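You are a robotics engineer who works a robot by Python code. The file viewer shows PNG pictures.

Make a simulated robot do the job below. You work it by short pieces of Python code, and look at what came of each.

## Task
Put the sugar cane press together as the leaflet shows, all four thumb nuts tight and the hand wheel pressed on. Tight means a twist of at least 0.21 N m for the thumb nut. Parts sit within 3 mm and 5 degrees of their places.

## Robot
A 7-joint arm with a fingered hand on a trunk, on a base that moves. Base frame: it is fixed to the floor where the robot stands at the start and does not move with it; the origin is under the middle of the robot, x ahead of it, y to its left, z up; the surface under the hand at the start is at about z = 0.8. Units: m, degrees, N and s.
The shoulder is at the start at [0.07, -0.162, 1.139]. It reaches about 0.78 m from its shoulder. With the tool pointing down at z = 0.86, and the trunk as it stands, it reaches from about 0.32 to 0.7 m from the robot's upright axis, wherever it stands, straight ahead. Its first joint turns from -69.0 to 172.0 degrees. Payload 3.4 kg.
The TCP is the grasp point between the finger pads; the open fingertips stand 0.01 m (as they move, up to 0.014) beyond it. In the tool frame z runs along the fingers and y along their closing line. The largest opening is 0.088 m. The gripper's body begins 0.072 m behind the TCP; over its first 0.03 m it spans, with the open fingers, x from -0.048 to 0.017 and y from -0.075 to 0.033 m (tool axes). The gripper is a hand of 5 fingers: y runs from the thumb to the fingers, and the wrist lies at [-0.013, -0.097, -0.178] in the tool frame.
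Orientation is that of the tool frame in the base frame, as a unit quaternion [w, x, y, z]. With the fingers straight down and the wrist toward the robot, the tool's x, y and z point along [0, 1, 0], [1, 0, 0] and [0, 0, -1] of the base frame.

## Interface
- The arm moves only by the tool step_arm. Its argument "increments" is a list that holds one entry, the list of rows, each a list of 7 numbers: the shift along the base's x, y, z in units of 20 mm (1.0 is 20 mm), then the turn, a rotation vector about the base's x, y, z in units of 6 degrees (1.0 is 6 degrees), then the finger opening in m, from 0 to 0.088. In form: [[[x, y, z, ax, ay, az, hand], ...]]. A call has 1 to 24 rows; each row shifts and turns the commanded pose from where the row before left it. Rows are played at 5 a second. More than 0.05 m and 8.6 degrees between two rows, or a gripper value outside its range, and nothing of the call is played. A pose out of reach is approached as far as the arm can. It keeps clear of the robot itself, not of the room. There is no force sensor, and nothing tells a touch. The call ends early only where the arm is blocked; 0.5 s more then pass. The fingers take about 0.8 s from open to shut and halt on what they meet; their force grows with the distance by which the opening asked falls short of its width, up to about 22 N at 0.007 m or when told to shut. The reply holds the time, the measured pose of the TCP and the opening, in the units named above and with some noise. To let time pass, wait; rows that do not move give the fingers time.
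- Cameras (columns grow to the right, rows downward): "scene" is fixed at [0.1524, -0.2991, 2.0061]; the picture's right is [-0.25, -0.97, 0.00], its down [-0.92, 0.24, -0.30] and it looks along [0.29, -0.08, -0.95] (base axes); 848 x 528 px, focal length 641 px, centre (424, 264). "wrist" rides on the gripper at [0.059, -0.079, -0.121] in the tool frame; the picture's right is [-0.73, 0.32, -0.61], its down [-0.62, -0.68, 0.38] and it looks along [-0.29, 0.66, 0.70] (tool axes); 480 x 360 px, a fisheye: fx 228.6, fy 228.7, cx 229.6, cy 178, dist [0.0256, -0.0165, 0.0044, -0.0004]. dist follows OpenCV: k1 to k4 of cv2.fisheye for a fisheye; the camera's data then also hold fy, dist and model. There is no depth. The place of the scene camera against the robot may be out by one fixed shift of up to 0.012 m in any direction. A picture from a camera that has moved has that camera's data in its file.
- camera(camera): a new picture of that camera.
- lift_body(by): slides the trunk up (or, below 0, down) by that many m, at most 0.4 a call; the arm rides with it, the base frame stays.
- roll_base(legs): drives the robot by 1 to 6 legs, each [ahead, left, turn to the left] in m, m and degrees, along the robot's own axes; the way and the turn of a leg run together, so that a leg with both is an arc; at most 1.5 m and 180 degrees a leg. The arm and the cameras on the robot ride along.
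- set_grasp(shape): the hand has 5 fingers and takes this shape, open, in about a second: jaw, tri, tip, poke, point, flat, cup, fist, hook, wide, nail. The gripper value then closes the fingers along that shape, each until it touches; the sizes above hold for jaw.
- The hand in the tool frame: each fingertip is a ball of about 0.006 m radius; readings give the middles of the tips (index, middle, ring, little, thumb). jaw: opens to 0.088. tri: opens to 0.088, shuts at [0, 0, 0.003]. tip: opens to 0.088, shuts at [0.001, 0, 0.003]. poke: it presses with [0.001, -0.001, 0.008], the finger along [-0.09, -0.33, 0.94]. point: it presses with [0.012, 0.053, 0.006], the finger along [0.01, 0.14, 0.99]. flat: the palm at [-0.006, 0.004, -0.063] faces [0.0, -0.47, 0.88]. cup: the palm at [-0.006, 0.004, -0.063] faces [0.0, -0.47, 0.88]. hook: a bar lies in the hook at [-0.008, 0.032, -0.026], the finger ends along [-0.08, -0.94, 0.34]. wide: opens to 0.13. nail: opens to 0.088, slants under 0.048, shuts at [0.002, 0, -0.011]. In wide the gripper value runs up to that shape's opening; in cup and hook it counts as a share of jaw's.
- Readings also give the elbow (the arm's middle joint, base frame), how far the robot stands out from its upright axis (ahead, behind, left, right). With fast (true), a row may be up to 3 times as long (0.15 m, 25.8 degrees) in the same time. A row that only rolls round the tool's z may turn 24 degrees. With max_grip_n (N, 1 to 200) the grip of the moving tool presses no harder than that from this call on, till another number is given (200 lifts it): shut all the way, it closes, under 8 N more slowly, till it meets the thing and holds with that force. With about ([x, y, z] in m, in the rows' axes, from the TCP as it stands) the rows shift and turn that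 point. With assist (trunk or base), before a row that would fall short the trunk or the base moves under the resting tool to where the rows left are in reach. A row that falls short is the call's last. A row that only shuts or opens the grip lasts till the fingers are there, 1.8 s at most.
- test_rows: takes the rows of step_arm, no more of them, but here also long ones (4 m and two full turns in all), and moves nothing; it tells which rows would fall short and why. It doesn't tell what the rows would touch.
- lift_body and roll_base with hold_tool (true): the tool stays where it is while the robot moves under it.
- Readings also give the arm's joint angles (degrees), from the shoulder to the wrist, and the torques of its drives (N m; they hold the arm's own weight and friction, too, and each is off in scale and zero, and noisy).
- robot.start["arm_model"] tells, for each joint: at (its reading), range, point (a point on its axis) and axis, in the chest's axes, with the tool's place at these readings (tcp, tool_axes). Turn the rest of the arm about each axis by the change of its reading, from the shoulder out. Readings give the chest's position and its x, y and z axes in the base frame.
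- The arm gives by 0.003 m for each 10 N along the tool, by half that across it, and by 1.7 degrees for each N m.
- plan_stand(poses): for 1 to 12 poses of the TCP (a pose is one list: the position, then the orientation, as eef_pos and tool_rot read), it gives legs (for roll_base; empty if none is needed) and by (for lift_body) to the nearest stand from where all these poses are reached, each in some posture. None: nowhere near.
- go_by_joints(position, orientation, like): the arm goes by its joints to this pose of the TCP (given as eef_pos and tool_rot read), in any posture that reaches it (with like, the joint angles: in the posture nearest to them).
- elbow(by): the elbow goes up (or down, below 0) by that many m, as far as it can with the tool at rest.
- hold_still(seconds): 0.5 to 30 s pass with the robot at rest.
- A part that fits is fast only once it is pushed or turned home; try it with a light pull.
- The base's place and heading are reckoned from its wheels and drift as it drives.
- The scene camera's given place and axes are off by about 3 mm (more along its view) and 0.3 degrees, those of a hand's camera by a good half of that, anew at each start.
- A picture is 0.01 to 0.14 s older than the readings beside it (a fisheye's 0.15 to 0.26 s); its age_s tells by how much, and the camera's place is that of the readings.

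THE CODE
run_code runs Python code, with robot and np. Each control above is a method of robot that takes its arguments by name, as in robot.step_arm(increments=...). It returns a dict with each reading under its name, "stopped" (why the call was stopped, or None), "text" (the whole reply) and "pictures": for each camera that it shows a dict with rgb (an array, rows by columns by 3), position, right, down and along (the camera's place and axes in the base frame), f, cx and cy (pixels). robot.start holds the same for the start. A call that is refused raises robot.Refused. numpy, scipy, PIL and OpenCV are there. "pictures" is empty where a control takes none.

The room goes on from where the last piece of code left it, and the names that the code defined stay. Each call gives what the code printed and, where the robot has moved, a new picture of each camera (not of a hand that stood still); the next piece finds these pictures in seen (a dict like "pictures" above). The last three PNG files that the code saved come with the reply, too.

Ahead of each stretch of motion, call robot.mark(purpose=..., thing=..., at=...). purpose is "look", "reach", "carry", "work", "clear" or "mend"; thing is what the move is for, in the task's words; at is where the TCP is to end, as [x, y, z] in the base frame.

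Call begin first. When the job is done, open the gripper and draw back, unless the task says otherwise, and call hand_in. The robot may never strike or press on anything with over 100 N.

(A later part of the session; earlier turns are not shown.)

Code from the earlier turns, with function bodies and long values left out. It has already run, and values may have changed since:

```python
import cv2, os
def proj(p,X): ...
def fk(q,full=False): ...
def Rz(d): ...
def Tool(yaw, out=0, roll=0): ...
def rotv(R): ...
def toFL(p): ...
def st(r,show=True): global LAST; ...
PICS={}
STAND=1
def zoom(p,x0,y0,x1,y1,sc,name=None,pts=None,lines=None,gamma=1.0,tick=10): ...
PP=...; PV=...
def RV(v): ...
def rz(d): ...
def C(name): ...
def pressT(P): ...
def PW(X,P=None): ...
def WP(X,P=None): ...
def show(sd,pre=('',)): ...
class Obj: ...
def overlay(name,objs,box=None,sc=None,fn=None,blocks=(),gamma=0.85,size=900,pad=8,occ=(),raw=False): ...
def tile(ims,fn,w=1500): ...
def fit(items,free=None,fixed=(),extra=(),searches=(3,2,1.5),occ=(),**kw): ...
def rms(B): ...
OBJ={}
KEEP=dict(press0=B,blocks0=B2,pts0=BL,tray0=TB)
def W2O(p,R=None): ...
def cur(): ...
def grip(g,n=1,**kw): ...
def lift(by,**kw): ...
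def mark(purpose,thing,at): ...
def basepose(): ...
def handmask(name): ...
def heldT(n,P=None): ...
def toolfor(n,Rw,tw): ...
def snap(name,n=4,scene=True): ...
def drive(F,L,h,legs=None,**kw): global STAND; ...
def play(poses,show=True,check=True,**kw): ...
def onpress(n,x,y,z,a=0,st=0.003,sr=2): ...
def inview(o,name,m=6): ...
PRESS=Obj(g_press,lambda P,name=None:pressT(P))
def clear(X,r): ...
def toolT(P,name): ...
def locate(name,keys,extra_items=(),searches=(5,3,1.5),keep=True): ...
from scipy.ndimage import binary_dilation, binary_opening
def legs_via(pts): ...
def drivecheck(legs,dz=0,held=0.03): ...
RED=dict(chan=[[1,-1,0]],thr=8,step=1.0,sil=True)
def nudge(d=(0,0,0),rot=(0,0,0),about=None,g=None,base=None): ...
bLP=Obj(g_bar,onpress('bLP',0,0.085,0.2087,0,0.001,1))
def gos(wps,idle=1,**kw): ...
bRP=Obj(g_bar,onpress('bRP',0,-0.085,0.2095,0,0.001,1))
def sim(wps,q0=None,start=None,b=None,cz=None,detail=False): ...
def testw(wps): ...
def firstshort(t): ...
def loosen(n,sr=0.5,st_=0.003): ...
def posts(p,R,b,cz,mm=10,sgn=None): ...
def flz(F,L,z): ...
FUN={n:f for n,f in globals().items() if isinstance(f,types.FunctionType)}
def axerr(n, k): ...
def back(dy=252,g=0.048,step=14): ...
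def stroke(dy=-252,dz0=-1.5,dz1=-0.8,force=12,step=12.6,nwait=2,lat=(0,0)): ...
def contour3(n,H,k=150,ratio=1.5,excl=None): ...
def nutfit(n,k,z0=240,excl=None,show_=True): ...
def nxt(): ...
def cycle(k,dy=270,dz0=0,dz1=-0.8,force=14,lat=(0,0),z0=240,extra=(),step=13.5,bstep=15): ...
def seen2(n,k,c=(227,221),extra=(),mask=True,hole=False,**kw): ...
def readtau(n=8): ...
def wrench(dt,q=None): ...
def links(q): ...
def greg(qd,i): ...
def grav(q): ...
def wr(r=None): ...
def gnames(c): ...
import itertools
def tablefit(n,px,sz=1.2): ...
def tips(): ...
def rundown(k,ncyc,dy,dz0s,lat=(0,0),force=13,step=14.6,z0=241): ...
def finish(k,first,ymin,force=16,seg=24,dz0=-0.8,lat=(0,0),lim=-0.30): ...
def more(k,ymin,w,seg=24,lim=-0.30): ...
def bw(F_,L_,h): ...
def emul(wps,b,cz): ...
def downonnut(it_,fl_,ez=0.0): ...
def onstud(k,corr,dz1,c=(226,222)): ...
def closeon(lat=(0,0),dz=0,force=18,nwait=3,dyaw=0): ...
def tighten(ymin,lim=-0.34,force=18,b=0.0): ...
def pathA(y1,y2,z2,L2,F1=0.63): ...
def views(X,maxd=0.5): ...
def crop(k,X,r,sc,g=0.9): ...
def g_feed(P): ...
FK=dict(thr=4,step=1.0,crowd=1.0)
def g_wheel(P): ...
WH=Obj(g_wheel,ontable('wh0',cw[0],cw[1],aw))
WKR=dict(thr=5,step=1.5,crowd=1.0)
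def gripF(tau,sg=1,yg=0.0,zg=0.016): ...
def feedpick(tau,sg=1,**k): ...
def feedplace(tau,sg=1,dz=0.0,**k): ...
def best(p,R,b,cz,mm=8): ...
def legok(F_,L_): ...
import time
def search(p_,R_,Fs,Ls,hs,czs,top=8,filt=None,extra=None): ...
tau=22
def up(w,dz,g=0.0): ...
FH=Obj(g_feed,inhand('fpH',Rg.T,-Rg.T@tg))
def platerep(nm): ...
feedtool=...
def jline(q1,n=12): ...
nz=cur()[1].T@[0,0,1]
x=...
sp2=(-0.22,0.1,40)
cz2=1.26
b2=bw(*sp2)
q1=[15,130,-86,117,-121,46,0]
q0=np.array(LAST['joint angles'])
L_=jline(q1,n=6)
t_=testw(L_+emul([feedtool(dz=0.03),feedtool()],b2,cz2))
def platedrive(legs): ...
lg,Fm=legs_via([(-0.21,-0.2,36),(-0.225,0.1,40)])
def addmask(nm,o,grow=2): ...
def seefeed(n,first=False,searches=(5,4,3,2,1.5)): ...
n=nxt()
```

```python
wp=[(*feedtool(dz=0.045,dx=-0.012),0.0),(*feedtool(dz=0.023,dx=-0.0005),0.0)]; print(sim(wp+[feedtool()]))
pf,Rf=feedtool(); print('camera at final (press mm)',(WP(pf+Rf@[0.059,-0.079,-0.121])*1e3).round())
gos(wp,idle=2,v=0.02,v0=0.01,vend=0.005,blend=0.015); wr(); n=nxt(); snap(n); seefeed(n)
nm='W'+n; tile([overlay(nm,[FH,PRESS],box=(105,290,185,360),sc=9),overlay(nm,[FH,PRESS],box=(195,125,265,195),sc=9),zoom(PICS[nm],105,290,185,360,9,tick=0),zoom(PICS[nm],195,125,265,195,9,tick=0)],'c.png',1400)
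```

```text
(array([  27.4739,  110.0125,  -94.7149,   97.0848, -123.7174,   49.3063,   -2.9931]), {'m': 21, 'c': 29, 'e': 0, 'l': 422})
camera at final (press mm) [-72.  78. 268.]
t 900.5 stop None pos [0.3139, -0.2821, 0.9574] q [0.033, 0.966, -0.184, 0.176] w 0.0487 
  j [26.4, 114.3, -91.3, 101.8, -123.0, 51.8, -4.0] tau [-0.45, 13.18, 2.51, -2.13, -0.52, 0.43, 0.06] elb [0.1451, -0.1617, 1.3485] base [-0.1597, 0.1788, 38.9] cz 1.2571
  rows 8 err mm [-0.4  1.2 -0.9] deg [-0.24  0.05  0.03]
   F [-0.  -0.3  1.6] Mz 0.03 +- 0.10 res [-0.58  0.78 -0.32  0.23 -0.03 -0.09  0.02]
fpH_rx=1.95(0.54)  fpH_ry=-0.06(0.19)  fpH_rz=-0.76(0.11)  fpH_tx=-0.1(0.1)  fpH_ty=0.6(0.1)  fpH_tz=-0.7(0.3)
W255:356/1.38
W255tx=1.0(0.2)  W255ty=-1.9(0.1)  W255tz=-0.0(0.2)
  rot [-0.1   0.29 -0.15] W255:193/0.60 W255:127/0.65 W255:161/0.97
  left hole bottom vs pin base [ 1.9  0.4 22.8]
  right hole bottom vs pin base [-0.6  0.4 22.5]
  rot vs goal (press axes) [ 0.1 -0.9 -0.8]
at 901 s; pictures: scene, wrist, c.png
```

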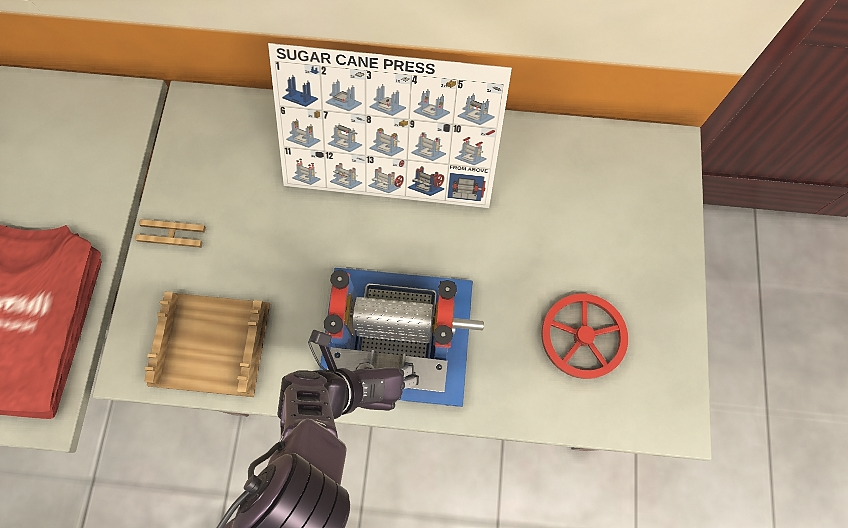

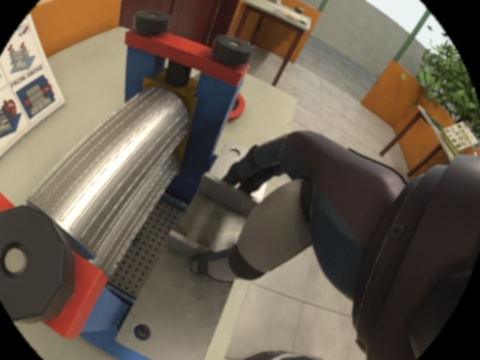

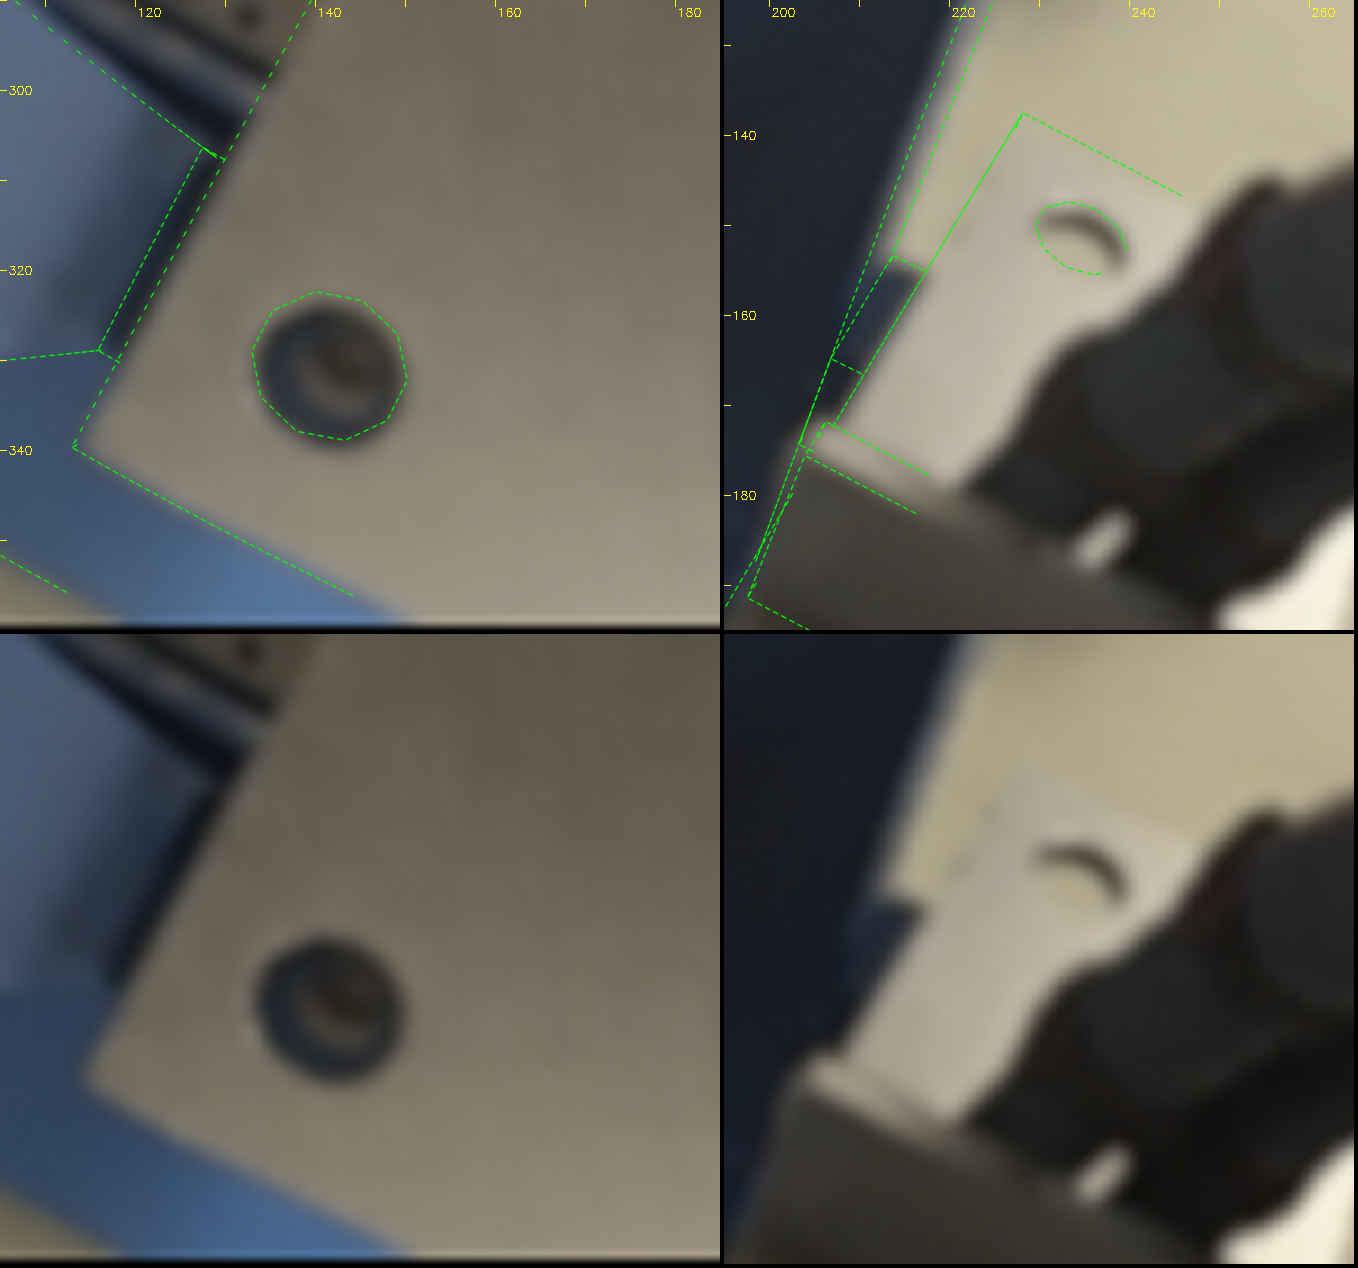

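```python
w0=nudge((-0.4,-0.2,-3),rot=(0,0.5,0.65)); w1=nudge((-0.4,-0.2,-13),rot=(0,0.5,0.65))
mark('carry','feed plate',nudge((0,0,-22.5))[0])
gos([w0,w1],idle=1,v=0.004,v0=0.003,vend=0.003,blend=0.001); w=wr()
if w[2]>-2.0:
    gos([nudge((0,0,-9.5))],idle=2,v=0.004,v0=0.003,vend=0.002,blend=0.001); w=wr()
n=nxt(); snap(n); seefeed(n)
nm='W'+n; tile([overlay(nm,[FH,PRESS],box=(105,290,185,360),sc=9),overlay(nm,[FH,PRESS],box=(195,125,265,195),sc=9),zoom(PICS[nm],105,290,185,360,9,tick=0),zoom(PICS[nm],195,125,265,195,9,tick=0)],'c.png',1400)
```

```text
t 901.8 stop None pos [0.3105, -0.2817, 0.9486] q [0.027, 0.968, -0.18, 0.174] w 0.0445 
  j [26.3, 112.9, -92.4, 100.9, -123.8, 50.4, -3.3] tau [-0.36, 11.28, 2.64, -2.29, -0.48, 0.42, 0.02] elb [0.1451, -0.1628, 1.3389] base [-0.1597, 0.1788, 38.9] cz 1.2571
  rows 5 err mm [-3.3  1.7  3.3] deg [ 0.21 -0.27 -0.02]
   F [ 0.1 -1.8 -1.5] Mz -0.01 +- 0.10 res [-0.44 -0.26  0.17  0.08 -0.02  0.02  0.01]
t 902.8 stop None pos [0.3123, -0.2822, 0.9384] q [0.032, 0.968, -0.18, 0.173] w 0.0434 
  j [26.1, 111.1, -93.1, 99.6, -124.7, 50.5, -2.0] tau [-0.81, 10.81, 1.32, -1.05, 0.12, 0.45, -0.05] elb [0.152, -0.1616, 1.3334] base [-0.1596, 0.1788, 38.9] cz 1.2576
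  rows 5 err mm [-1.5  1.2  2.6] deg [-0.32 -0.05 -0.12]
   F [-1.8  1.5 -2.4] Mz -0.06 +- 0.10 res [-0.39  0.11  0.02  0.04 -0.   -0.02  0.  ]
fpH_rx=2.57(0.49)  fpH_ry=-0.33(0.18)  fpH_rz=-0.60(0.10)  fpH_tx=-0.1(0.1)  fpH_ty=0.6(0.1)  fpH_tz=-0.8(0.3)
W256:454/0.83
W256tx=2.4(0.4)  W256ty=-1.0(0.3)  W256tz=1.5(0.4)
  rot [-0.01 -0.08  0.06] W256:195/0.39 W256:0/0.00 W256:207/1.15
  left hole bottom vs pin base [ 0.2 -0.3  2.1]
  right hole bottom vs pin base [-0.7 -0.3  3.3]
  rot vs goal (press axes) [-0.4 -0.7 -0.3]
at 903 s; pictures: scene, wrist, c.png
```

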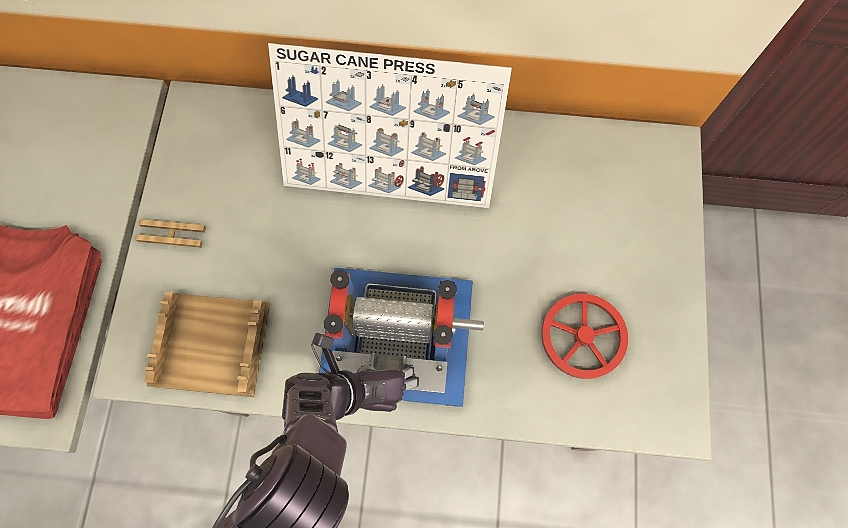

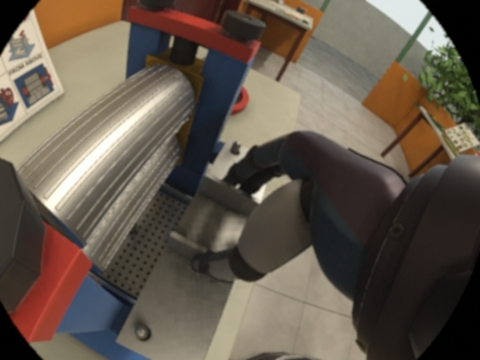

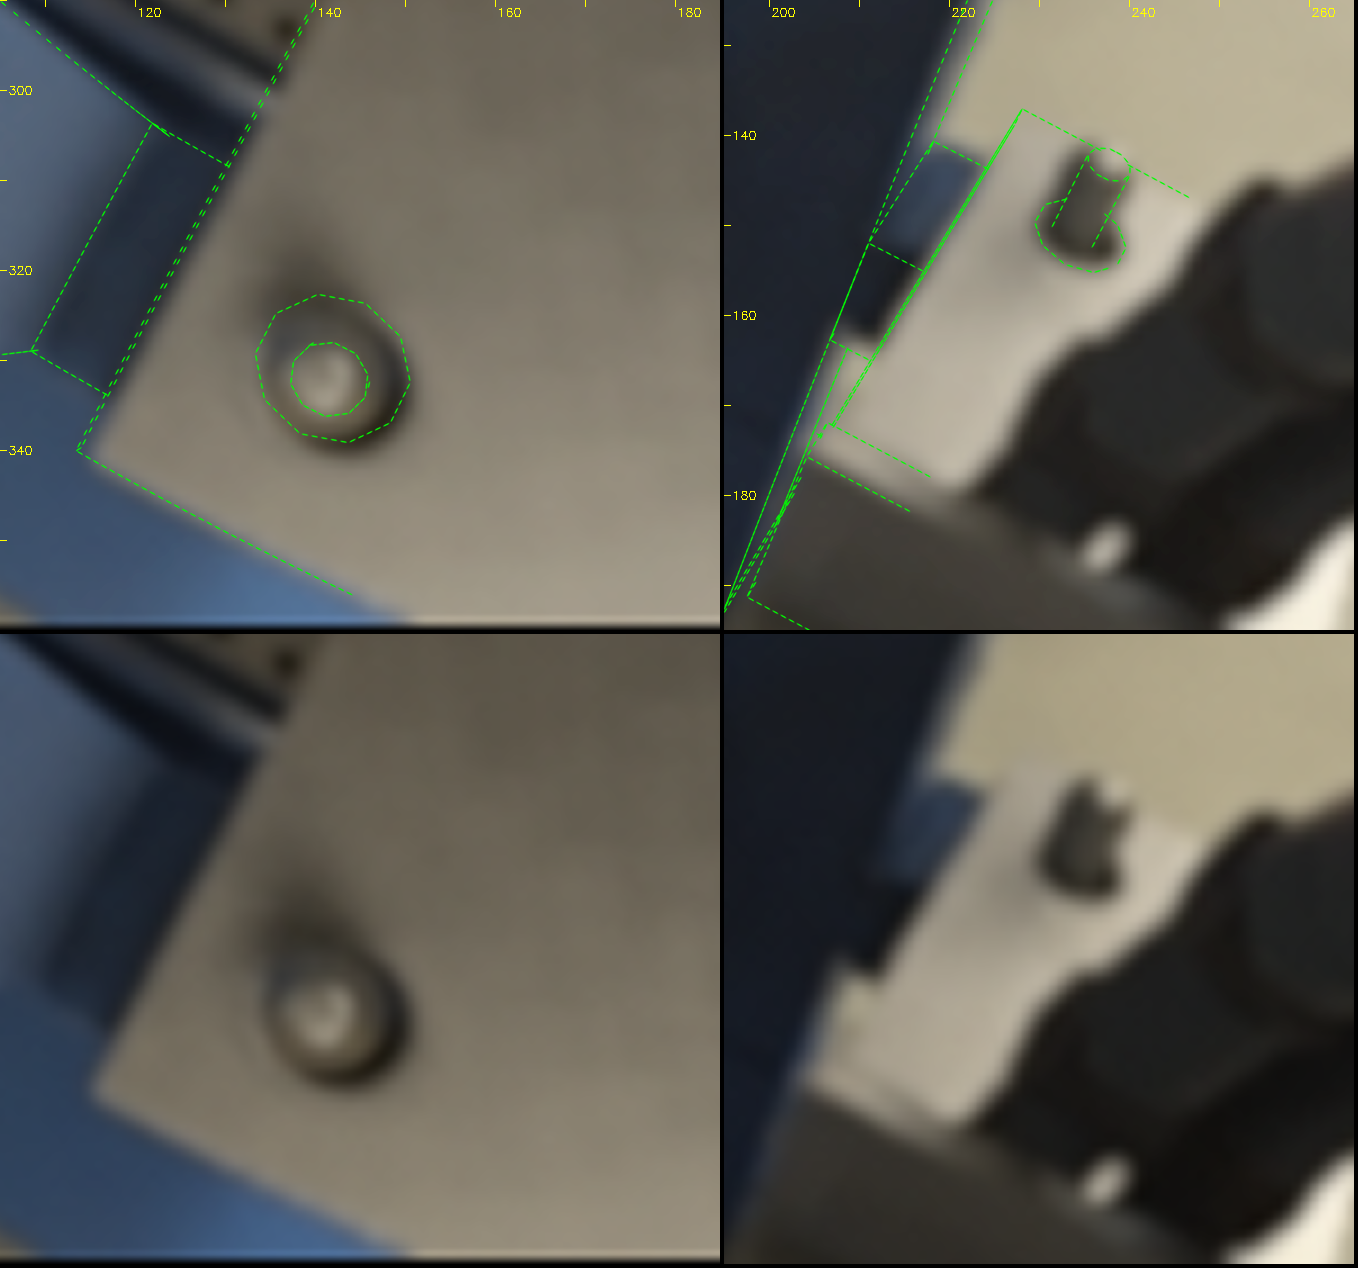

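```python
print(tips())
gos([nudge((0,0,-2.5))],idle=2,v=0.002,v0=0.002,vend=0.002,blend=0.001); w=wr(); print(tips())
n=nxt(); snap(n); seefeed(n)
```

```text
[[7.6, 29.6, 2.8], [-6.9, 29.5, 2.9], [-0.9, -30.8, 2.3]]
t 903.7 stop None pos [0.3126, -0.2823, 0.9379] q [0.034, 0.968, -0.18, 0.173] w 0.0434 
  j [26.1, 110.8, -93.0, 99.3, -124.6, 50.5, -2.1] tau [-0.35, 10.34, 1.28, -0.63, 0.25, 0.02, -0.14] elb [0.1526, -0.1598, 1.3291] base [-0.1597, 0.1788, 38.9] cz 1.2571
  rows 4 err mm [-1.2  1.1  4.6] deg [-0.55 -0.01 -0.16]
   F [-1.2  2.1 -4.2] Mz -0.01 +- 0.10 res [-0.18  0.76 -0.18 -0.17  0.04 -0.09 -0.01]
[[7.6, 29.6, 2.8], [-6.8, 27.8, 3.4], [0.1, -31.7, 1.8]]
fpH_rx=2.30(0.50)  fpH_ry=-0.29(0.18)  fpH_rz=-0.63(0.11)  fpH_tx=-0.2(0.1)  fpH_ty=0.5(0.1)  fpH_tz=-0.6(0.3)
W257:337/0.83
W257tx=1.6(0.4)  W257ty=-1.4(0.3)  W257tz=1.7(0.4)
  rot [-0.01 -0.16  0.05] W257:183/0.40 W257:0/0.00 W257:203/1.14
  left hole bottom vs pin base [ 0.3 -0.2  1.7]
  right hole bottom vs pin base [-0.7 -0.2  3. ]
  rot vs goal (press axes) [-0.4 -0.4 -0.3]
at 904 s; pictures: scene, wrist
```

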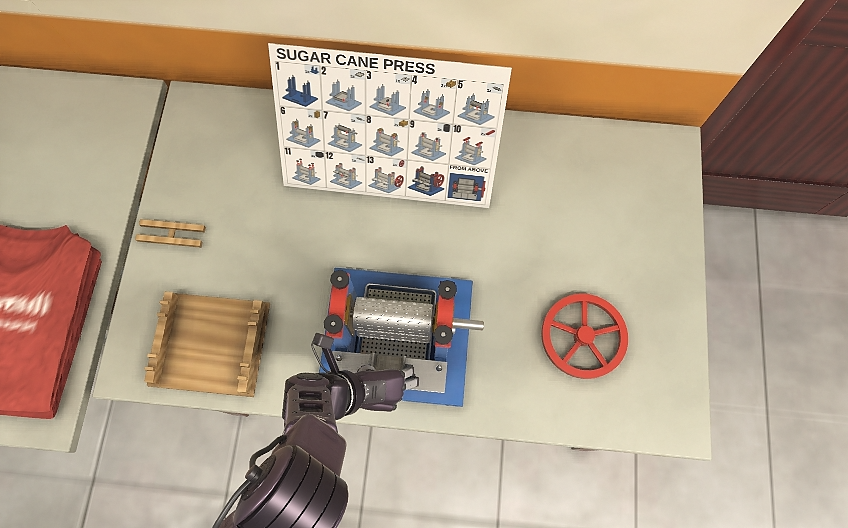

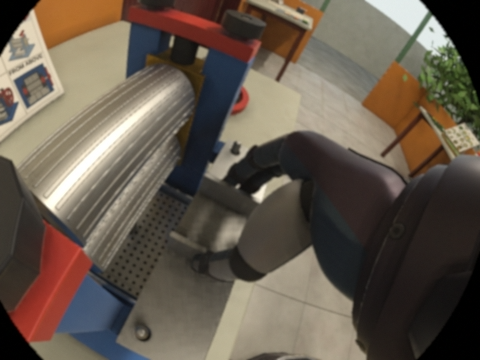

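```python
mark('work','feed plate',nudge((0,0,-4))[0])
gos([nudge((0,0,-4.0))],idle=2,v=0.002,v0=0.002,vend=0.002,blend=0.001); w=wr(); print(tips())
n=nxt(); snap(n); seefeed(n)
```

```text
t 904.6 stop None pos [0.3128, -0.2821, 0.936] q [0.034, 0.967, -0.181, 0.175] w 0.0438 
  j [26.0, 110.4, -93.1, 98.8, -124.7, 50.3, -2.0] tau [-0.1, 7.16, 0.99, 0.31, 0.42, -0.74, -0.24] elb [0.1533, -0.1603, 1.3288] base [-0.1597, 0.1788, 38.9] cz 1.2572
  rows 4 err mm [-1.   1.3  6.7] deg [-0.57 -0.26 -0.29]
   F [ -0.3   0.6 -11.9] Mz 0.01 +- 0.10 res [-0.12  0.75 -0.23 -0.12  0.03 -0.09 -0.01]
[[7.6, 29.6, 2.8], [-6.8, 27.8, 3.4], [0.1, -31.7, 1.8]]
fpH_rx=2.10(0.49)  fpH_ry=-0.27(0.18)  fpH_rz=-0.54(0.11)  fpH_tx=-0.2(0.1)  fpH_ty=0.5(0.1)  fpH_tz=0.2(0.3)
W258:334/0.95
W258tx=2.8(0.4)  W258ty=-1.3(0.3)  W258tz=0.6(0.4)
  rot [-0.1  -0.11 -0.03] W258:198/0.47 W258:0/0.00 W258:197/1.16
  left hole bottom vs pin base [ 0.5 -0.3  1.4]
  right hole bottom vs pin base [-0.4 -0.2  2.6]
  rot vs goal (press axes) [-0.4 -0.6 -0.3]
at 905 s; pictures: scene, wrist
```

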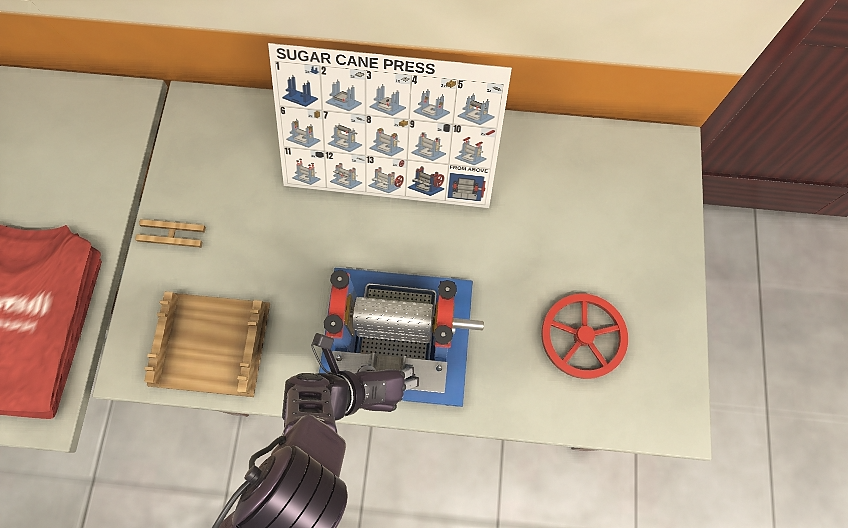

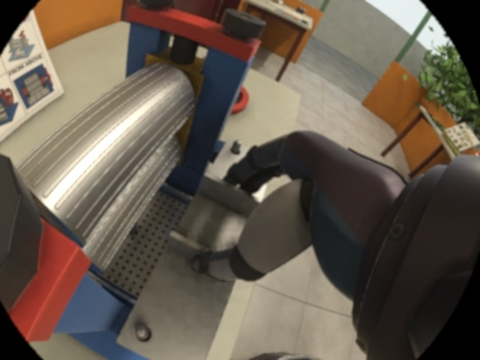

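```python
R2p=OBJ['r2P'].pose(PV); print((WP(R2p[1])*1e3).round(1),(pressT(PV)[0].T@R2p[0]).round(3)); print({k:round(v*1e3,1) for k,v in PV.items() if k.startswith(('ro_','r2_','rl_'))})
ZG=0.027
def wheelpick(psi,dz=0): return np.array([PV['wh0_x'],PV['wh0_y'],PV['tab']-0.0007+ZG+dz]),Tool(psi)
def wheelplace(rho,y=-0.128):
    Rp_,_=pressT(PV); yv=np.array([np.cos(np.radians(rho)),0,-np.sin(np.radians(rho))]); zv=np.array([0,1.,0])
    return PW([0,y-ZG,0.1615]),Rp_@np.c_[np.cross(yv,zv),yv,zv]
res=[]
for F_ in (-0.15,-0.05,0.05,0.12):
  for L_ in (-0.3,-0.42,-0.55,-0.7,-0.85):
    if not legok(F_,L_): continue
    for h in (0,20,40,60,80):
      for cz in (1.1,1.2,1.3):
        b_=bw(F_,L_,h); pk=[(psi,x) for psi in (-18.9,53.1,-90.9) for x in [best(*wheelpick(psi),b_,cz)] if x]
        if not pk: continue
        for rho in (0,30,60,90):
            x=best(*wheelplace(rho),b_,cz); x2=best(*wheelplace(rho,-0.18),b_,cz)
            if x and x2:
                for psi,y in pk: res.append((round(min(x[1],x2[1],y[1],x[2],y[2])),F_,L_,h,cz,psi,rho,y[0],x[0],x[2]))
res.sort(key=lambda r:-r[0])
for rho in (0,30,60,90):
    print('rho',rho)
    for r_ in [r for r in res if r[6]==rho][:7]: print('  ',r_)
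```

```text
[ -0.5  -0.1 161.7] [[ 1.    -0.006 -0.   ]
 [ 0.006  1.     0.001]
 [-0.    -0.001  1.   ]]
{'ro_l': np.float64(65.8), 'ro_r': np.float64(27.6), 'ro_s': np.float64(105.5), 'ro_sl': np.float64(150.2), 'ro_ra': 7.0, 'ro_z': np.float64(41.0), 'r2_x': np.float64(518.9), 'r2_y': np.float64(19.0), 'r2_a': np.float64(-20423.4)}
rho 0
   (54, -0.05, -0.55, 20, 1.3, 53.1, 0, [39, 62, -77, 75, 107, -20, -45], [15, 38, -46, 83, 83, 26, 50], 89)
   (53, -0.05, -0.7, 40, 1.3, 53.1, 0, [35, 66, -75, 75, 86, -13, -10], [14, 32, -30, 73, 91, 27, 39], 89)
   (50, -0.05, -0.42, 0, 1.3, 53.1, 0, [54, 51, -94, 61, -47, 30, 103], [23, 38, -57, 81, 52, 23, 82], 89)
   (48, -0.05, -0.42, 20, 1.3, 53.1, 0, [38, 74, -91, 71, -14, 23, 77], [-9, 46, -22, 90, 50, 25, 82], 89)
   (47, 0.05, -0.55, 0, 1.3, 53.1, 0, [47, 46, -88, 90, 60, -25, -4], [25, 24, -71, 88, 97, 31, 29], 89)
   (46, -0.15, -0.42, 0, 1.3, -18.9, 0, [56, 39, -92, 55, 38, -33, 70], [42, 30, -72, 49, 39, 34, 110], 89)
   (46, -0.15, -0.42, 20, 1.3, -18.9, 0, [48, 65, -94, 69, 28, -29, 94], [10, 44, -25, 64, 18, 29, 118], 89)
rho 30
   (50, -0.05, -0.42, 0, 1.3, 53.1, 30, [54, 51, -94, 61, -47, 30, 103], [45, 48, -88, 91, -71, -18, -112], 89)
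   (49, -0.15, -0.42, 20, 1.3, -18.9, 30, [48, 65, -94, 69, 28, -29, 94], [46, 64, -92, 76, -101, -27, -66], 89)
   (48, -0.15, -0.42, 0, 1.3, -18.9, 30, [56, 39, -92, 55, 38, -33, 70], [31, 28, -34, 62, 109, -23, 39], 89)
   (46, -0.05, -0.3, 0, 1.3, -18.9, 30, [44, 65, -89, 84, 17, -32, 88], [40, 63, -87, 91, 64, 22, 114], 89)
   (46, -0.05, -0.55, 20, 1.3, 53.1, 30, [39, 62, -77, 75, 107, -20, -45], [6, 29, -18, 93, 26, -17, 118], 89)
   (45, -0.15, -0.55, 40, 1.3, -18.9, 30, [39, 73, -90, 73, 27, -35, 112], [15, 67, -53, 78, -80, -23, -88], 89)
   (45, -0.15, -0.7, 40, 1.2, 53.1, 30, [44, 68, -64, 60, 110, -36, -41], [22, 33, -2, 79, 34, -29, 113], 89)
rho 60
   (55, -0.05, -0.85, 60, 1.3, 53.1, 60, [27, 67, -65, 61, 95, -13, -10], [52, 58, -84, 65, -7, -17, -116], 89)
   (52, -0.15, -0.42, 20, 1.3, -18.9, 60, [48, 65, -94, 69, 28, -29, 94], [26, 62, -50, 75, -45, 20, -112], 89)
   (52, -0.05, -0.85, 80, 1.3, 53.1, 60, [13, 82, -87, 62, 77, 18, 40], [40, 81, -92, 73, -39, -24, -64], 89)
   (50, -0.05, -0.42, 0, 1.3, 53.1, 60, [54, 51, -94, 61, -47, 30, 103], [52, 50, -88, 92, -107, 6, -46], 89)
   (50, -0.05, -0.7, 40, 1.3, 53.1, 60, [35, 66, -75, 75, 86, -13, -10], [54, 57, -91, 86, -14, -22, -118], 89)
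   (49, -0.15, -0.7, 60, 1.2, 53.1, 60, [-5, 92, -51, 63, 8, 25, 90], [-4, 89, -29, 84, -21, -3, -100], 89)
   (48, -0.15, -0.42, 0, 1.3, -18.9, 60, [56, 39, -92, 55, 38, -33, 70], [56, 38, -81, 60, -41, 23, -115], 89)
rho 90
   (59, -0.05, -0.85, 60, 1.2, 53.1, 90, [42, 82, -76, 81, 79, -19, 14], [61, 68, -77, 72, -83, 21, -15], 89)
   (57, -0.05, -0.7, 40, 1.3, 53.1, 90, [35, 66, -75, 75, 86, -13, -10], [51, 57, -80, 78, -78, 12, -32], 89)
   (53, -0.05, -0.55, 20, 1.3, 53.1, 90, [39, 62, -77, 75, 107, -20, -45], [57, 55, -91, 87, -60, 14, -55], 89)
   (53, -0.05, -0.85, 60, 1.3, 53.1, 90, [27, 67, -65, 61, 95, -13, -10], [57, 58, -89, 56, -27, 11, -69], 89)
   (51, -0.15, -0.7, 60, 1.2, 53.1, 90, [-5, 92, -51, 63, 8, 25, 90], [29, 87, -57, 70, -24, 26, -75], 89)
   (51, -0.05, -0.7, 20, 1.3, 53.1, 90, [50, 41, -81, 62, 84, -25, -20], [62, 29, -88, 61, -69, 20, -45], 89)
   (51, 0.05, -0.85, 60, 1.3, 53.1, 90, [37, 71, -86, 87, 13, -21, 82], [59, 60, -94, 81, 11, -13, -105], 89)
at 905 s; pictures: none, as the robot has not moved
```

```python
def slerp(R0,R1,s): return RV(rotv(R1@R0.T)*s)@R0
def wheelpath(psi,rho):
    pk=wheelpick(psi); pl=wheelplace(rho,-0.20); pf=wheelplace(rho)
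    return [(pk[0]+[0,0,0.10],pk[1]),pk,(pk[0]+[0,0,0.07],pk[1]),((pk[0]+pl[0])/2+[0,0,0.07],slerp(pk[1],pl[1],0.5)),pl,pf]
p,R=cur(); b0=basepose(); cz0=LAST['chest position'][2]; ret=(p+[0,0,0.06]+pressT(PV)[0]@[-0.06,0,0],R)
qret=sim([ret])[0]; print(qret.round())
res=[]; t0=time.time()
for F_,L_ in itertools.product((-0.15,-0.05,0.05),(-0.2,-0.3,-0.42,-0.55,-0.7)):
    if not legok(F_,L_): continue
    for h,cz in itertools.product((0,20,40,60),(1.15,1.26)):
        b_=bw(F_,L_,h)
        for psi in (269.1,341.1,197.1):
            w=wheelpath(psi,0); 
            if not posts(*w[1],b_,cz,mm=15): continue
            q1,i1=sim(w[:2],q0=qret,b=b_,cz=cz)
            if i1['m']<8 or i1['e']>1: continue
            for rho in (0,30,60,90,120):
                w=wheelpath(psi,rho); q2,i2=sim(w[2:],q0=q1,b=b_,cz=cz)
                if i2['e']>1: continue
                res.append((min(i1['m'],i2['m'],abs(q2[5]),i2['c']),F_,L_,h,cz,psi,rho,q1.round().astype(int).tolist(),q2.round().astype(int).tolist(),i1['m'],i2['m'],i2['c']))
    if time.time()-t0>100: print('cut at',F_,L_); break
res.sort(key=lambda r:-r[0]); print(len(res),time.time()-t0)
for r_ in res[:25]: print(r_)
```

```text
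[  26.  124.  -95.  116. -129.   51.    3.]
cut at -0.05 -0.7
90 105.84241962432861
(24, -0.15, -0.7, 60, 1.15, 341.1, 90, [3, 99, -47, 90, -130, 45, -72], [39, 92, -60, 75, -34, 29, -63], 24, 32, 90)
(23, -0.15, -0.55, 40, 1.15, 341.1, 90, [-4, 95, -32, 98, -137, 47, -83], [24, 85, -36, 85, -50, 37, -58], 23, 28, 90)
(23, -0.15, -0.7, 60, 1.26, 341.1, 90, [15, 81, -62, 74, -141, 42, -71], [40, 80, -76, 62, -4, 27, -95], 23, 25, 90)
(20, -0.15, -0.3, 40, 1.15, 269.1, 60, [12, 103, -69, 79, -103, 55, -53], [95, 123, -113, 90, -30, 38, -117], 20, 20, 88)
(18, -0.15, -0.3, 20, 1.15, 341.1, 0, [-32, 107, -24, 86, -140, 13, -83], [13, 89, -55, 92, -107, -43, -80], 18, 25, 90)
(18, -0.15, -0.3, 20, 1.15, 341.1, 30, [-32, 107, -24, 86, -140, 13, -83], [-22, 103, -26, 96, -107, -34, -46], 18, 19, 90)
(18, -0.05, -0.7, 60, 1.15, 341.1, 120, [4, 103, -51, 115, -141, 59, -51], [43, 96, -68, 90, -15, 32, -52], 18, 22, 90)
(17, -0.05, -0.2, 20, 1.15, 269.1, 60, [9, 103, -56, 100, -122, 62, -45], [85, 118, -110, 106, -24, 36, -126], 17, 18, 88)
(16, -0.05, -0.2, 20, 1.26, 269.1, 90, [17, 85, -69, 84, -132, 59, -43], [55, 96, -107, 84, 1, 50, -129], 16, 17, 88)
(14, -0.15, -0.42, 20, 1.26, 341.1, 0, [24, 68, -52, 77, -147, 40, -108], [11, 53, -34, 75, -136, -25, -78], 14, 19, 90)
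(14, -0.15, -0.42, 20, 1.26, 341.1, 60, [24, 68, -52, 77, -147, 40, -108], [26, 66, -48, 82, -56, 20, -98], 14, 19, 89)
(14, -0.15, -0.42, 20, 1.26, 341.1, 90, [24, 68, -52, 77, -147, 40, -108], [30, 59, -36, 69, -63, 52, -74], 14, 16, 90)
(14, -0.15, -0.55, 40, 1.26, 341.1, 90, [16, 77, -56, 82, -150, 43, -81], [29, 75, -54, 73, -34, 31, -81], 14, 16, 90)
(14, -0.05, -0.2, 20, 1.15, 269.1, 30, [9, 103, -56, 100, -122, 62, -45], [114, 130, -127, 108, -36, 31, -148], 17, 14, 88)
(14, -0.05, -0.2, 20, 1.15, 269.1, 90, [9, 103, -56, 100, -122, 62, -45], [59, 110, -91, 96, -17, 54, -105], 17, 14, 88)
(13, -0.15, -0.42, 60, 1.15, 269.1, 90, [17, 108, -91, 81, -88, 46, -46], [86, 129, -109, 82, -25, 52, -89], 22, 13, 88)
(13, -0.05, -0.2, 20, 1.15, 269.1, 0, [9, 103, -56, 100, -122, 62, -45], [91, 115, -134, 104, -130, -45, -70], 17, 13, 88)
(13, -0.05, -0.3, 40, 1.26, 269.1, 60, [17, 94, -88, 92, -125, 50, -20], [22, 103, -106, 102, -104, -53, -33], 26, 13, 88)
(13, -0.05, -0.3, 40, 1.26, 269.1, 90, [17, 94, -88, 92, -125, 50, -20], [95, 122, -134, 94, -21, 42, -111], 26, 13, 88)
(12, -0.15, -0.3, 40, 1.15, 269.1, 0, [12, 103, -69, 79, -103, 55, -53], [100, 122, -135, 90, -128, -40, -65], 20, 12, 88)
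(12, -0.05, -0.3, 40, 1.15, 269.1, 90, [13, 113, -80, 107, -117, 51, -27], [79, 129, -107, 106, -26, 47, -94], 18, 12, 88)
(11, -0.15, -0.3, 0, 1.26, 341.1, 30, [39, 52, -56, 61, -134, 36, -142], [25, 45, -31, 72, -56, 29, -145], 11, 19, 90)
(11, -0.15, -0.3, 0, 1.26, 341.1, 60, [39, 52, -56, 61, -134, 36, -142], [34, 47, -36, 69, -71, 47, -104], 11, 20, 89)
(11, -0.15, -0.7, 60, 1.26, 341.1, 120, [15, 81, -62, 74, -141, 42, -71], [34, 65, -45, 30, -30, 66, -65], 23, 11, 90)
(11, -0.05, -0.42, 60, 1.26, 269.1, 120, [20, 96, -103, 94, -115, 42, -8], [96, 127, -135, 85, -15, 57, -85], 25, 11, 88)
at 905 s; pictures: none, as the robot has not moved
```

```python
w_=nudge((0,0,6.0)); mark('clear','feed plate',nudge((-60,0,70))[0])
play([(*W2O(w_[0],w_[1]),0.0),(*W2O(w_[0],w_[1]),0.074)],check=False,show=False); grip(0.074,n=1)
wp=[nudge((-4,0,30),g=0.074),nudge((-60,0,65),g=0.06)]
gos(wp,idle=1,v=0.025,v0=0.008); n=nxt(); snap(n); nm='W'+n
FPP=Obj(g_feed,onpress('fpP',-0.085,0,0.1167,a=-90)); OBJ['fpP']=FPP; loosen(n,0.3,0.003)
m0=PICS[nm]['mask'].copy(); PICS[nm]['mask']=m0|addmask(nm,FPP); locate(nm,['press'],extra_items=[(o,nm,RED) for o in(bLP,bRP) if inview(o,nm)],searches=(5,4,3,2,1.5),keep=False); PICS[nm]['mask']=m0
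sd,B=fit([(FPP,nm,FK),(FPP,'S'+n,FK)],free=['fpP'],searches=(3,2,1.5)); show(sd,('fpP',)); rms(B)
tile([overlay(nm,[FPP,PRESS],box=(60,120,280,360),sc=4),overlay('S'+n,[FPP],pad=15,size=700)],'c.png',1700)
```

```text
t 906.4 stop None pos [0.3132, -0.2819, 0.9365] q [0.03, 0.968, -0.181, 0.173] w 0.0759 
  j [26.0, 110.8, -92.9, 99.3, -124.5, 50.2, -2.2] tau [-0.01, 12.02, 2.26, -1.8, -0.33, 0.39, 0.0] elb [0.1532, -0.1596, 1.3325] base [-0.1597, 0.1788, 38.9] cz 1.2567
  rows 1 err mm [-0.6  1.5  1.2] deg [-0.08 -0.1  -0.2 ]
t 908.1 stop None pos [0.2571, -0.2594, 1.001] q [0.03, 0.968, -0.181, 0.173] w 0.0584 
  j [27.5, 126.3, -93.1, 119.1, -127.6, 54.0, 1.1] tau [-1.71, 10.03, 2.55, -1.75, -0.21, 0.33, -0.05] elb [0.1016, -0.1601, 1.3944] base [-0.1597, 0.1788, 38.9] cz 1.2565
  rows 6 err mm [-0.9  2.1  0.7] deg [-0.08 -0.1  -0.2 ]
W259tx=-0.3(0.4)  W259ty=-1.5(0.3)  W259tz=1.1(0.3)
  rot [-0.09  0.09 -0.07] W259:412/0.36 W259:72/0.09 W259:152/0.92
fpP_rx=-1.14(0.50)  fpP_ry=0.96(0.48)  fpP_rz=-89.96(0.10)  fpP_tx=-84.8(0.1)  fpP_ty=0.2(0.1)  fpP_tz=118.1(0.3)
W259:795/0.96 S259:598/0.63
at 908 s; pictures: scene, wrist, c.png
```

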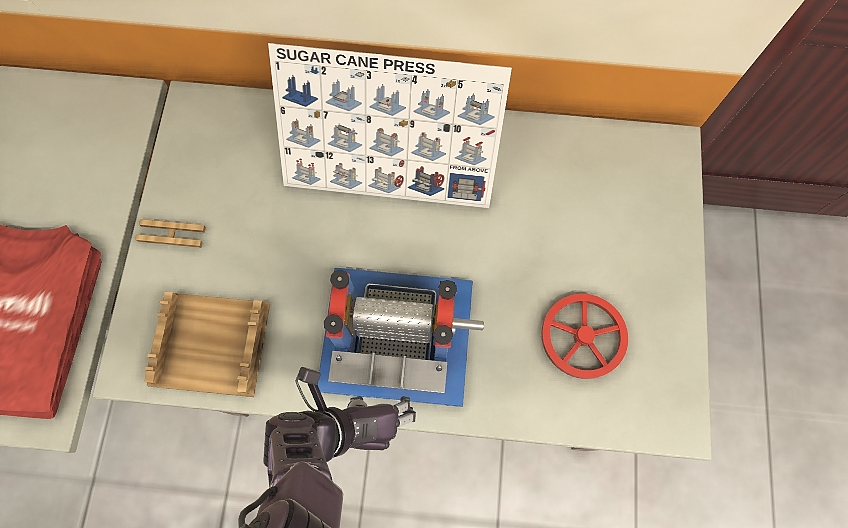

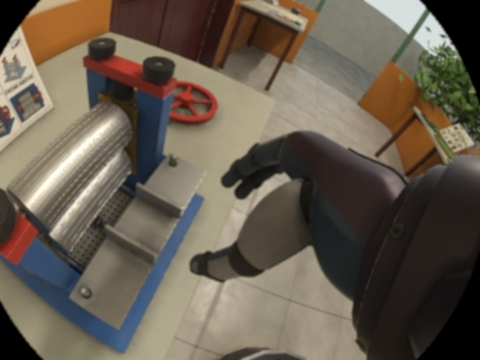

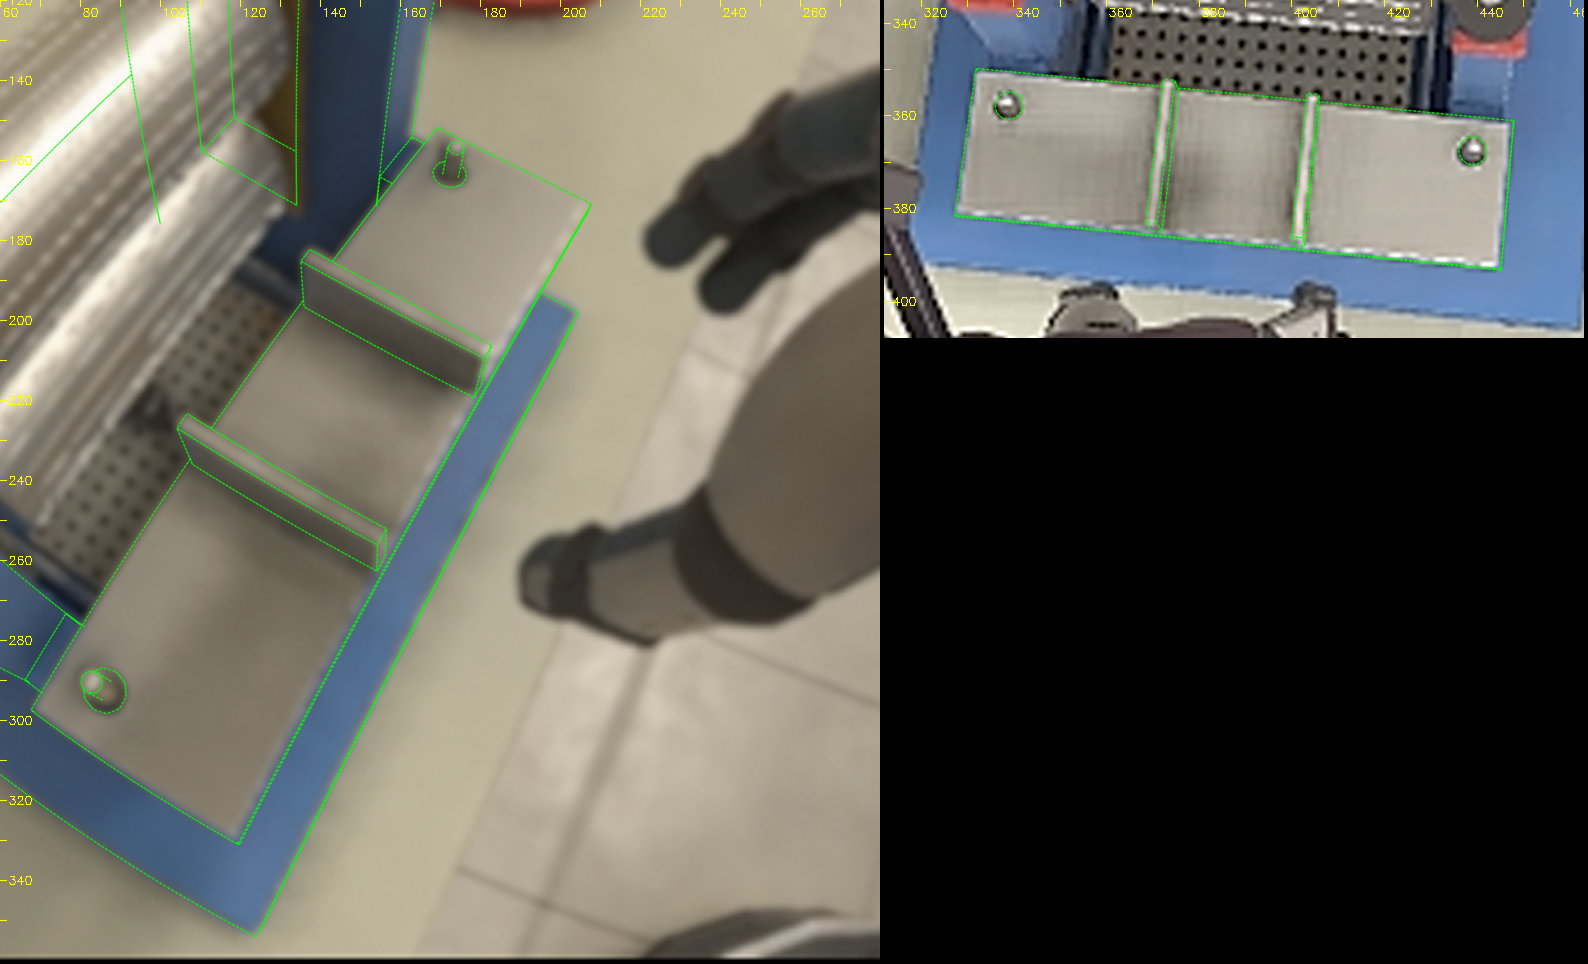

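```python
spW=(-0.13,-0.55,40); bW=bw(*spW); psi=341.1; rho=90
for czW in (1.257,1.20,1.16):
    w=wheelpath(psi,rho); e=emul(w,bW,czW); q1,i1=sim(e[:2]); q2,i2=sim(e[2:],q0=q1)
    print(czW,firstshort(testw(e)),q1.round(),i1['m'],q2.round(),i2['m'])
lg,Fm=legs_via([spW]); c_=drivecheck(lg)
```

```text
1.257 None [  15.   80.  -58.   88. -153.   45.  -75.] 11 [ 33.  79. -62.  80. -29.  26. -83.] 13
1.2 None [   8.   88.  -47.   97. -147.   49.  -78.] 17 [ 32.  84. -55.  87. -40.  28. -68.] 20
1.16 None [   1.   95.  -39.  102. -142.   49.  -78.] 20 [ 28.  88. -45.  91. -47.  31. -59.] 26
legs [[-0.526, -0.4, -0.059]] max F -0.13
  press [55, 66, 112, 167, 172, 172, 172, 172] leaflet [430, 419, 417, 430, 456, 495, 542, 591] end [ 0.417 -0.8    1.004]
at 908 s; pictures: scene, wrist
```

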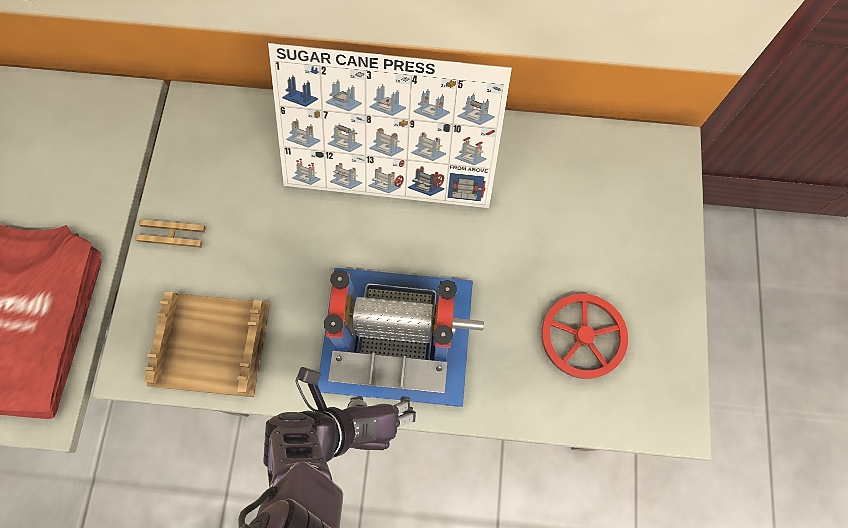

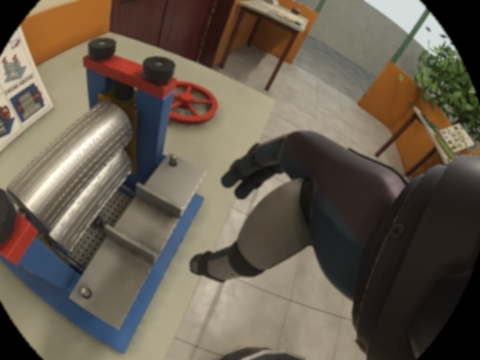

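```python
pk=wheelpick(psi); mark('reach','hand wheel',pk[0])
drive(0,0,0,legs=lg); lift(-0.08); print(STAND)
p,R=cur(); w1=[(flz(0.49,-0.60,0.11),slerp(R,pk[1],0.65),0.052),(pk[0]+[0,0,0.05],pk[1],0.052)]; print(sim(w1),testw(w1)[:40])
gos(w1,idle=2,v=0.035,vend=0.012); n=nxt(); snap(n); nm='W'+n
sd,B=fit([(WH,nm,WKR)],free=['st%d'%STAND,nm+'t',nm+'r'],searches=(14,10,7,5,3,2,1.5)); show(sd,('st',nm+'t')); rms(B); KEEP['loc'+nm]=B
def wheelrel(nm,o=None):
    o=o or WH; R_,t_=toolT(PV,nm); Ro,to_=o.pose(PV,nm); print('  wheel origin in tool',(R_.T@(to_-t_)*1e3).round(1),'axis',(R_.T@Ro[:,2]).round(3),'spoke vs fingers %.1f'%np.degrees(np.arctan2((R_.T@Ro[:,0])[0],(R_.T@Ro[:,0])[1]))); return R_.T@(to_-t_)*1e3
wheelrel(nm)
tile([overlay(nm,[WH,PRESS],box=(0,0,480,360),sc=2.5)],'c.png',1250)
```

```text
t 911.8 stop None pos [0.0924, -0.8944, 1.0007] q [0.033, 0.965, -0.195, 0.172] w 0.0584 
  j [27.4, 126.3, -93.1, 119.2, -127.6, 54.1, 1.2] tau [-0.89, 10.68, 2.11, -1.83, -0.38, 0.34, -0.05] elb [-0.0603, -0.791, 1.3985] base [-0.3135, -0.4483, 37.2] cz 1.256
resync mm [1.9 6.3 0.9] deg [-0.11 -0.07  0.01]
base F,L [-0.131 -0.535  0.   ] 38.4
t 913.3 stop None pos [0.0914, -0.895, 0.9217] q [0.033, 0.965, -0.195, 0.172] w 0.0584 
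  j [27.5, 126.3, -93.2, 119.1, -127.6, 54.1, 1.1] tau [-0.75, 10.12, 2.17, -1.84, -0.42, 0.3, 0.03] elb [-0.063, -0.7923, 1.3176] base [-0.3135, -0.4483, 37.2] cz 1.178
  cmd-meas mm [-1.5 -0.5  0.5]
21
(array([  12.438 ,   98.5006,  -47.1832,  104.908 , -137.2787,   49.5522,  -82.2223]), {'m': 22, 'c': 133, 'e': 0, 'l': 370}) every row is in reach
fingertips at the 
t 916.9 stop None pos [0.2934, -0.6521, 0.8767] q [0.0, 0.82, 0.572, 0.002] w 0.0519 
  j [11.4, 98.8, -46.2, 106.4, -138.4, 50.4, -80.6] tau [4.98, 12.29, 5.44, -0.4, -0.46, 0.05, 0.04] elb [0.0347, -0.7699, 1.2077] base [-0.3135, -0.4483, 37.2] cz 1.1774
  rows 16 err mm [-1.5  2.1 -1.3] deg [ 0.13 -0.19 -0.14]
W260tx=-0.2(1.5)  W260ty=-0.1(1.5)  W260tz=1.7(0.2)  st21a=1.34(0.16)  st21x=3.4(1.5)  st21y=-9.9(2.1)
W260:664/0.25
  wheel origin in tool [-0.2  3.4 75.9] axis [ 0.003  0.002 -1.   ] spoke vs fingers -0.1
at 917 s; pictures: scene, wrist, c.png
```

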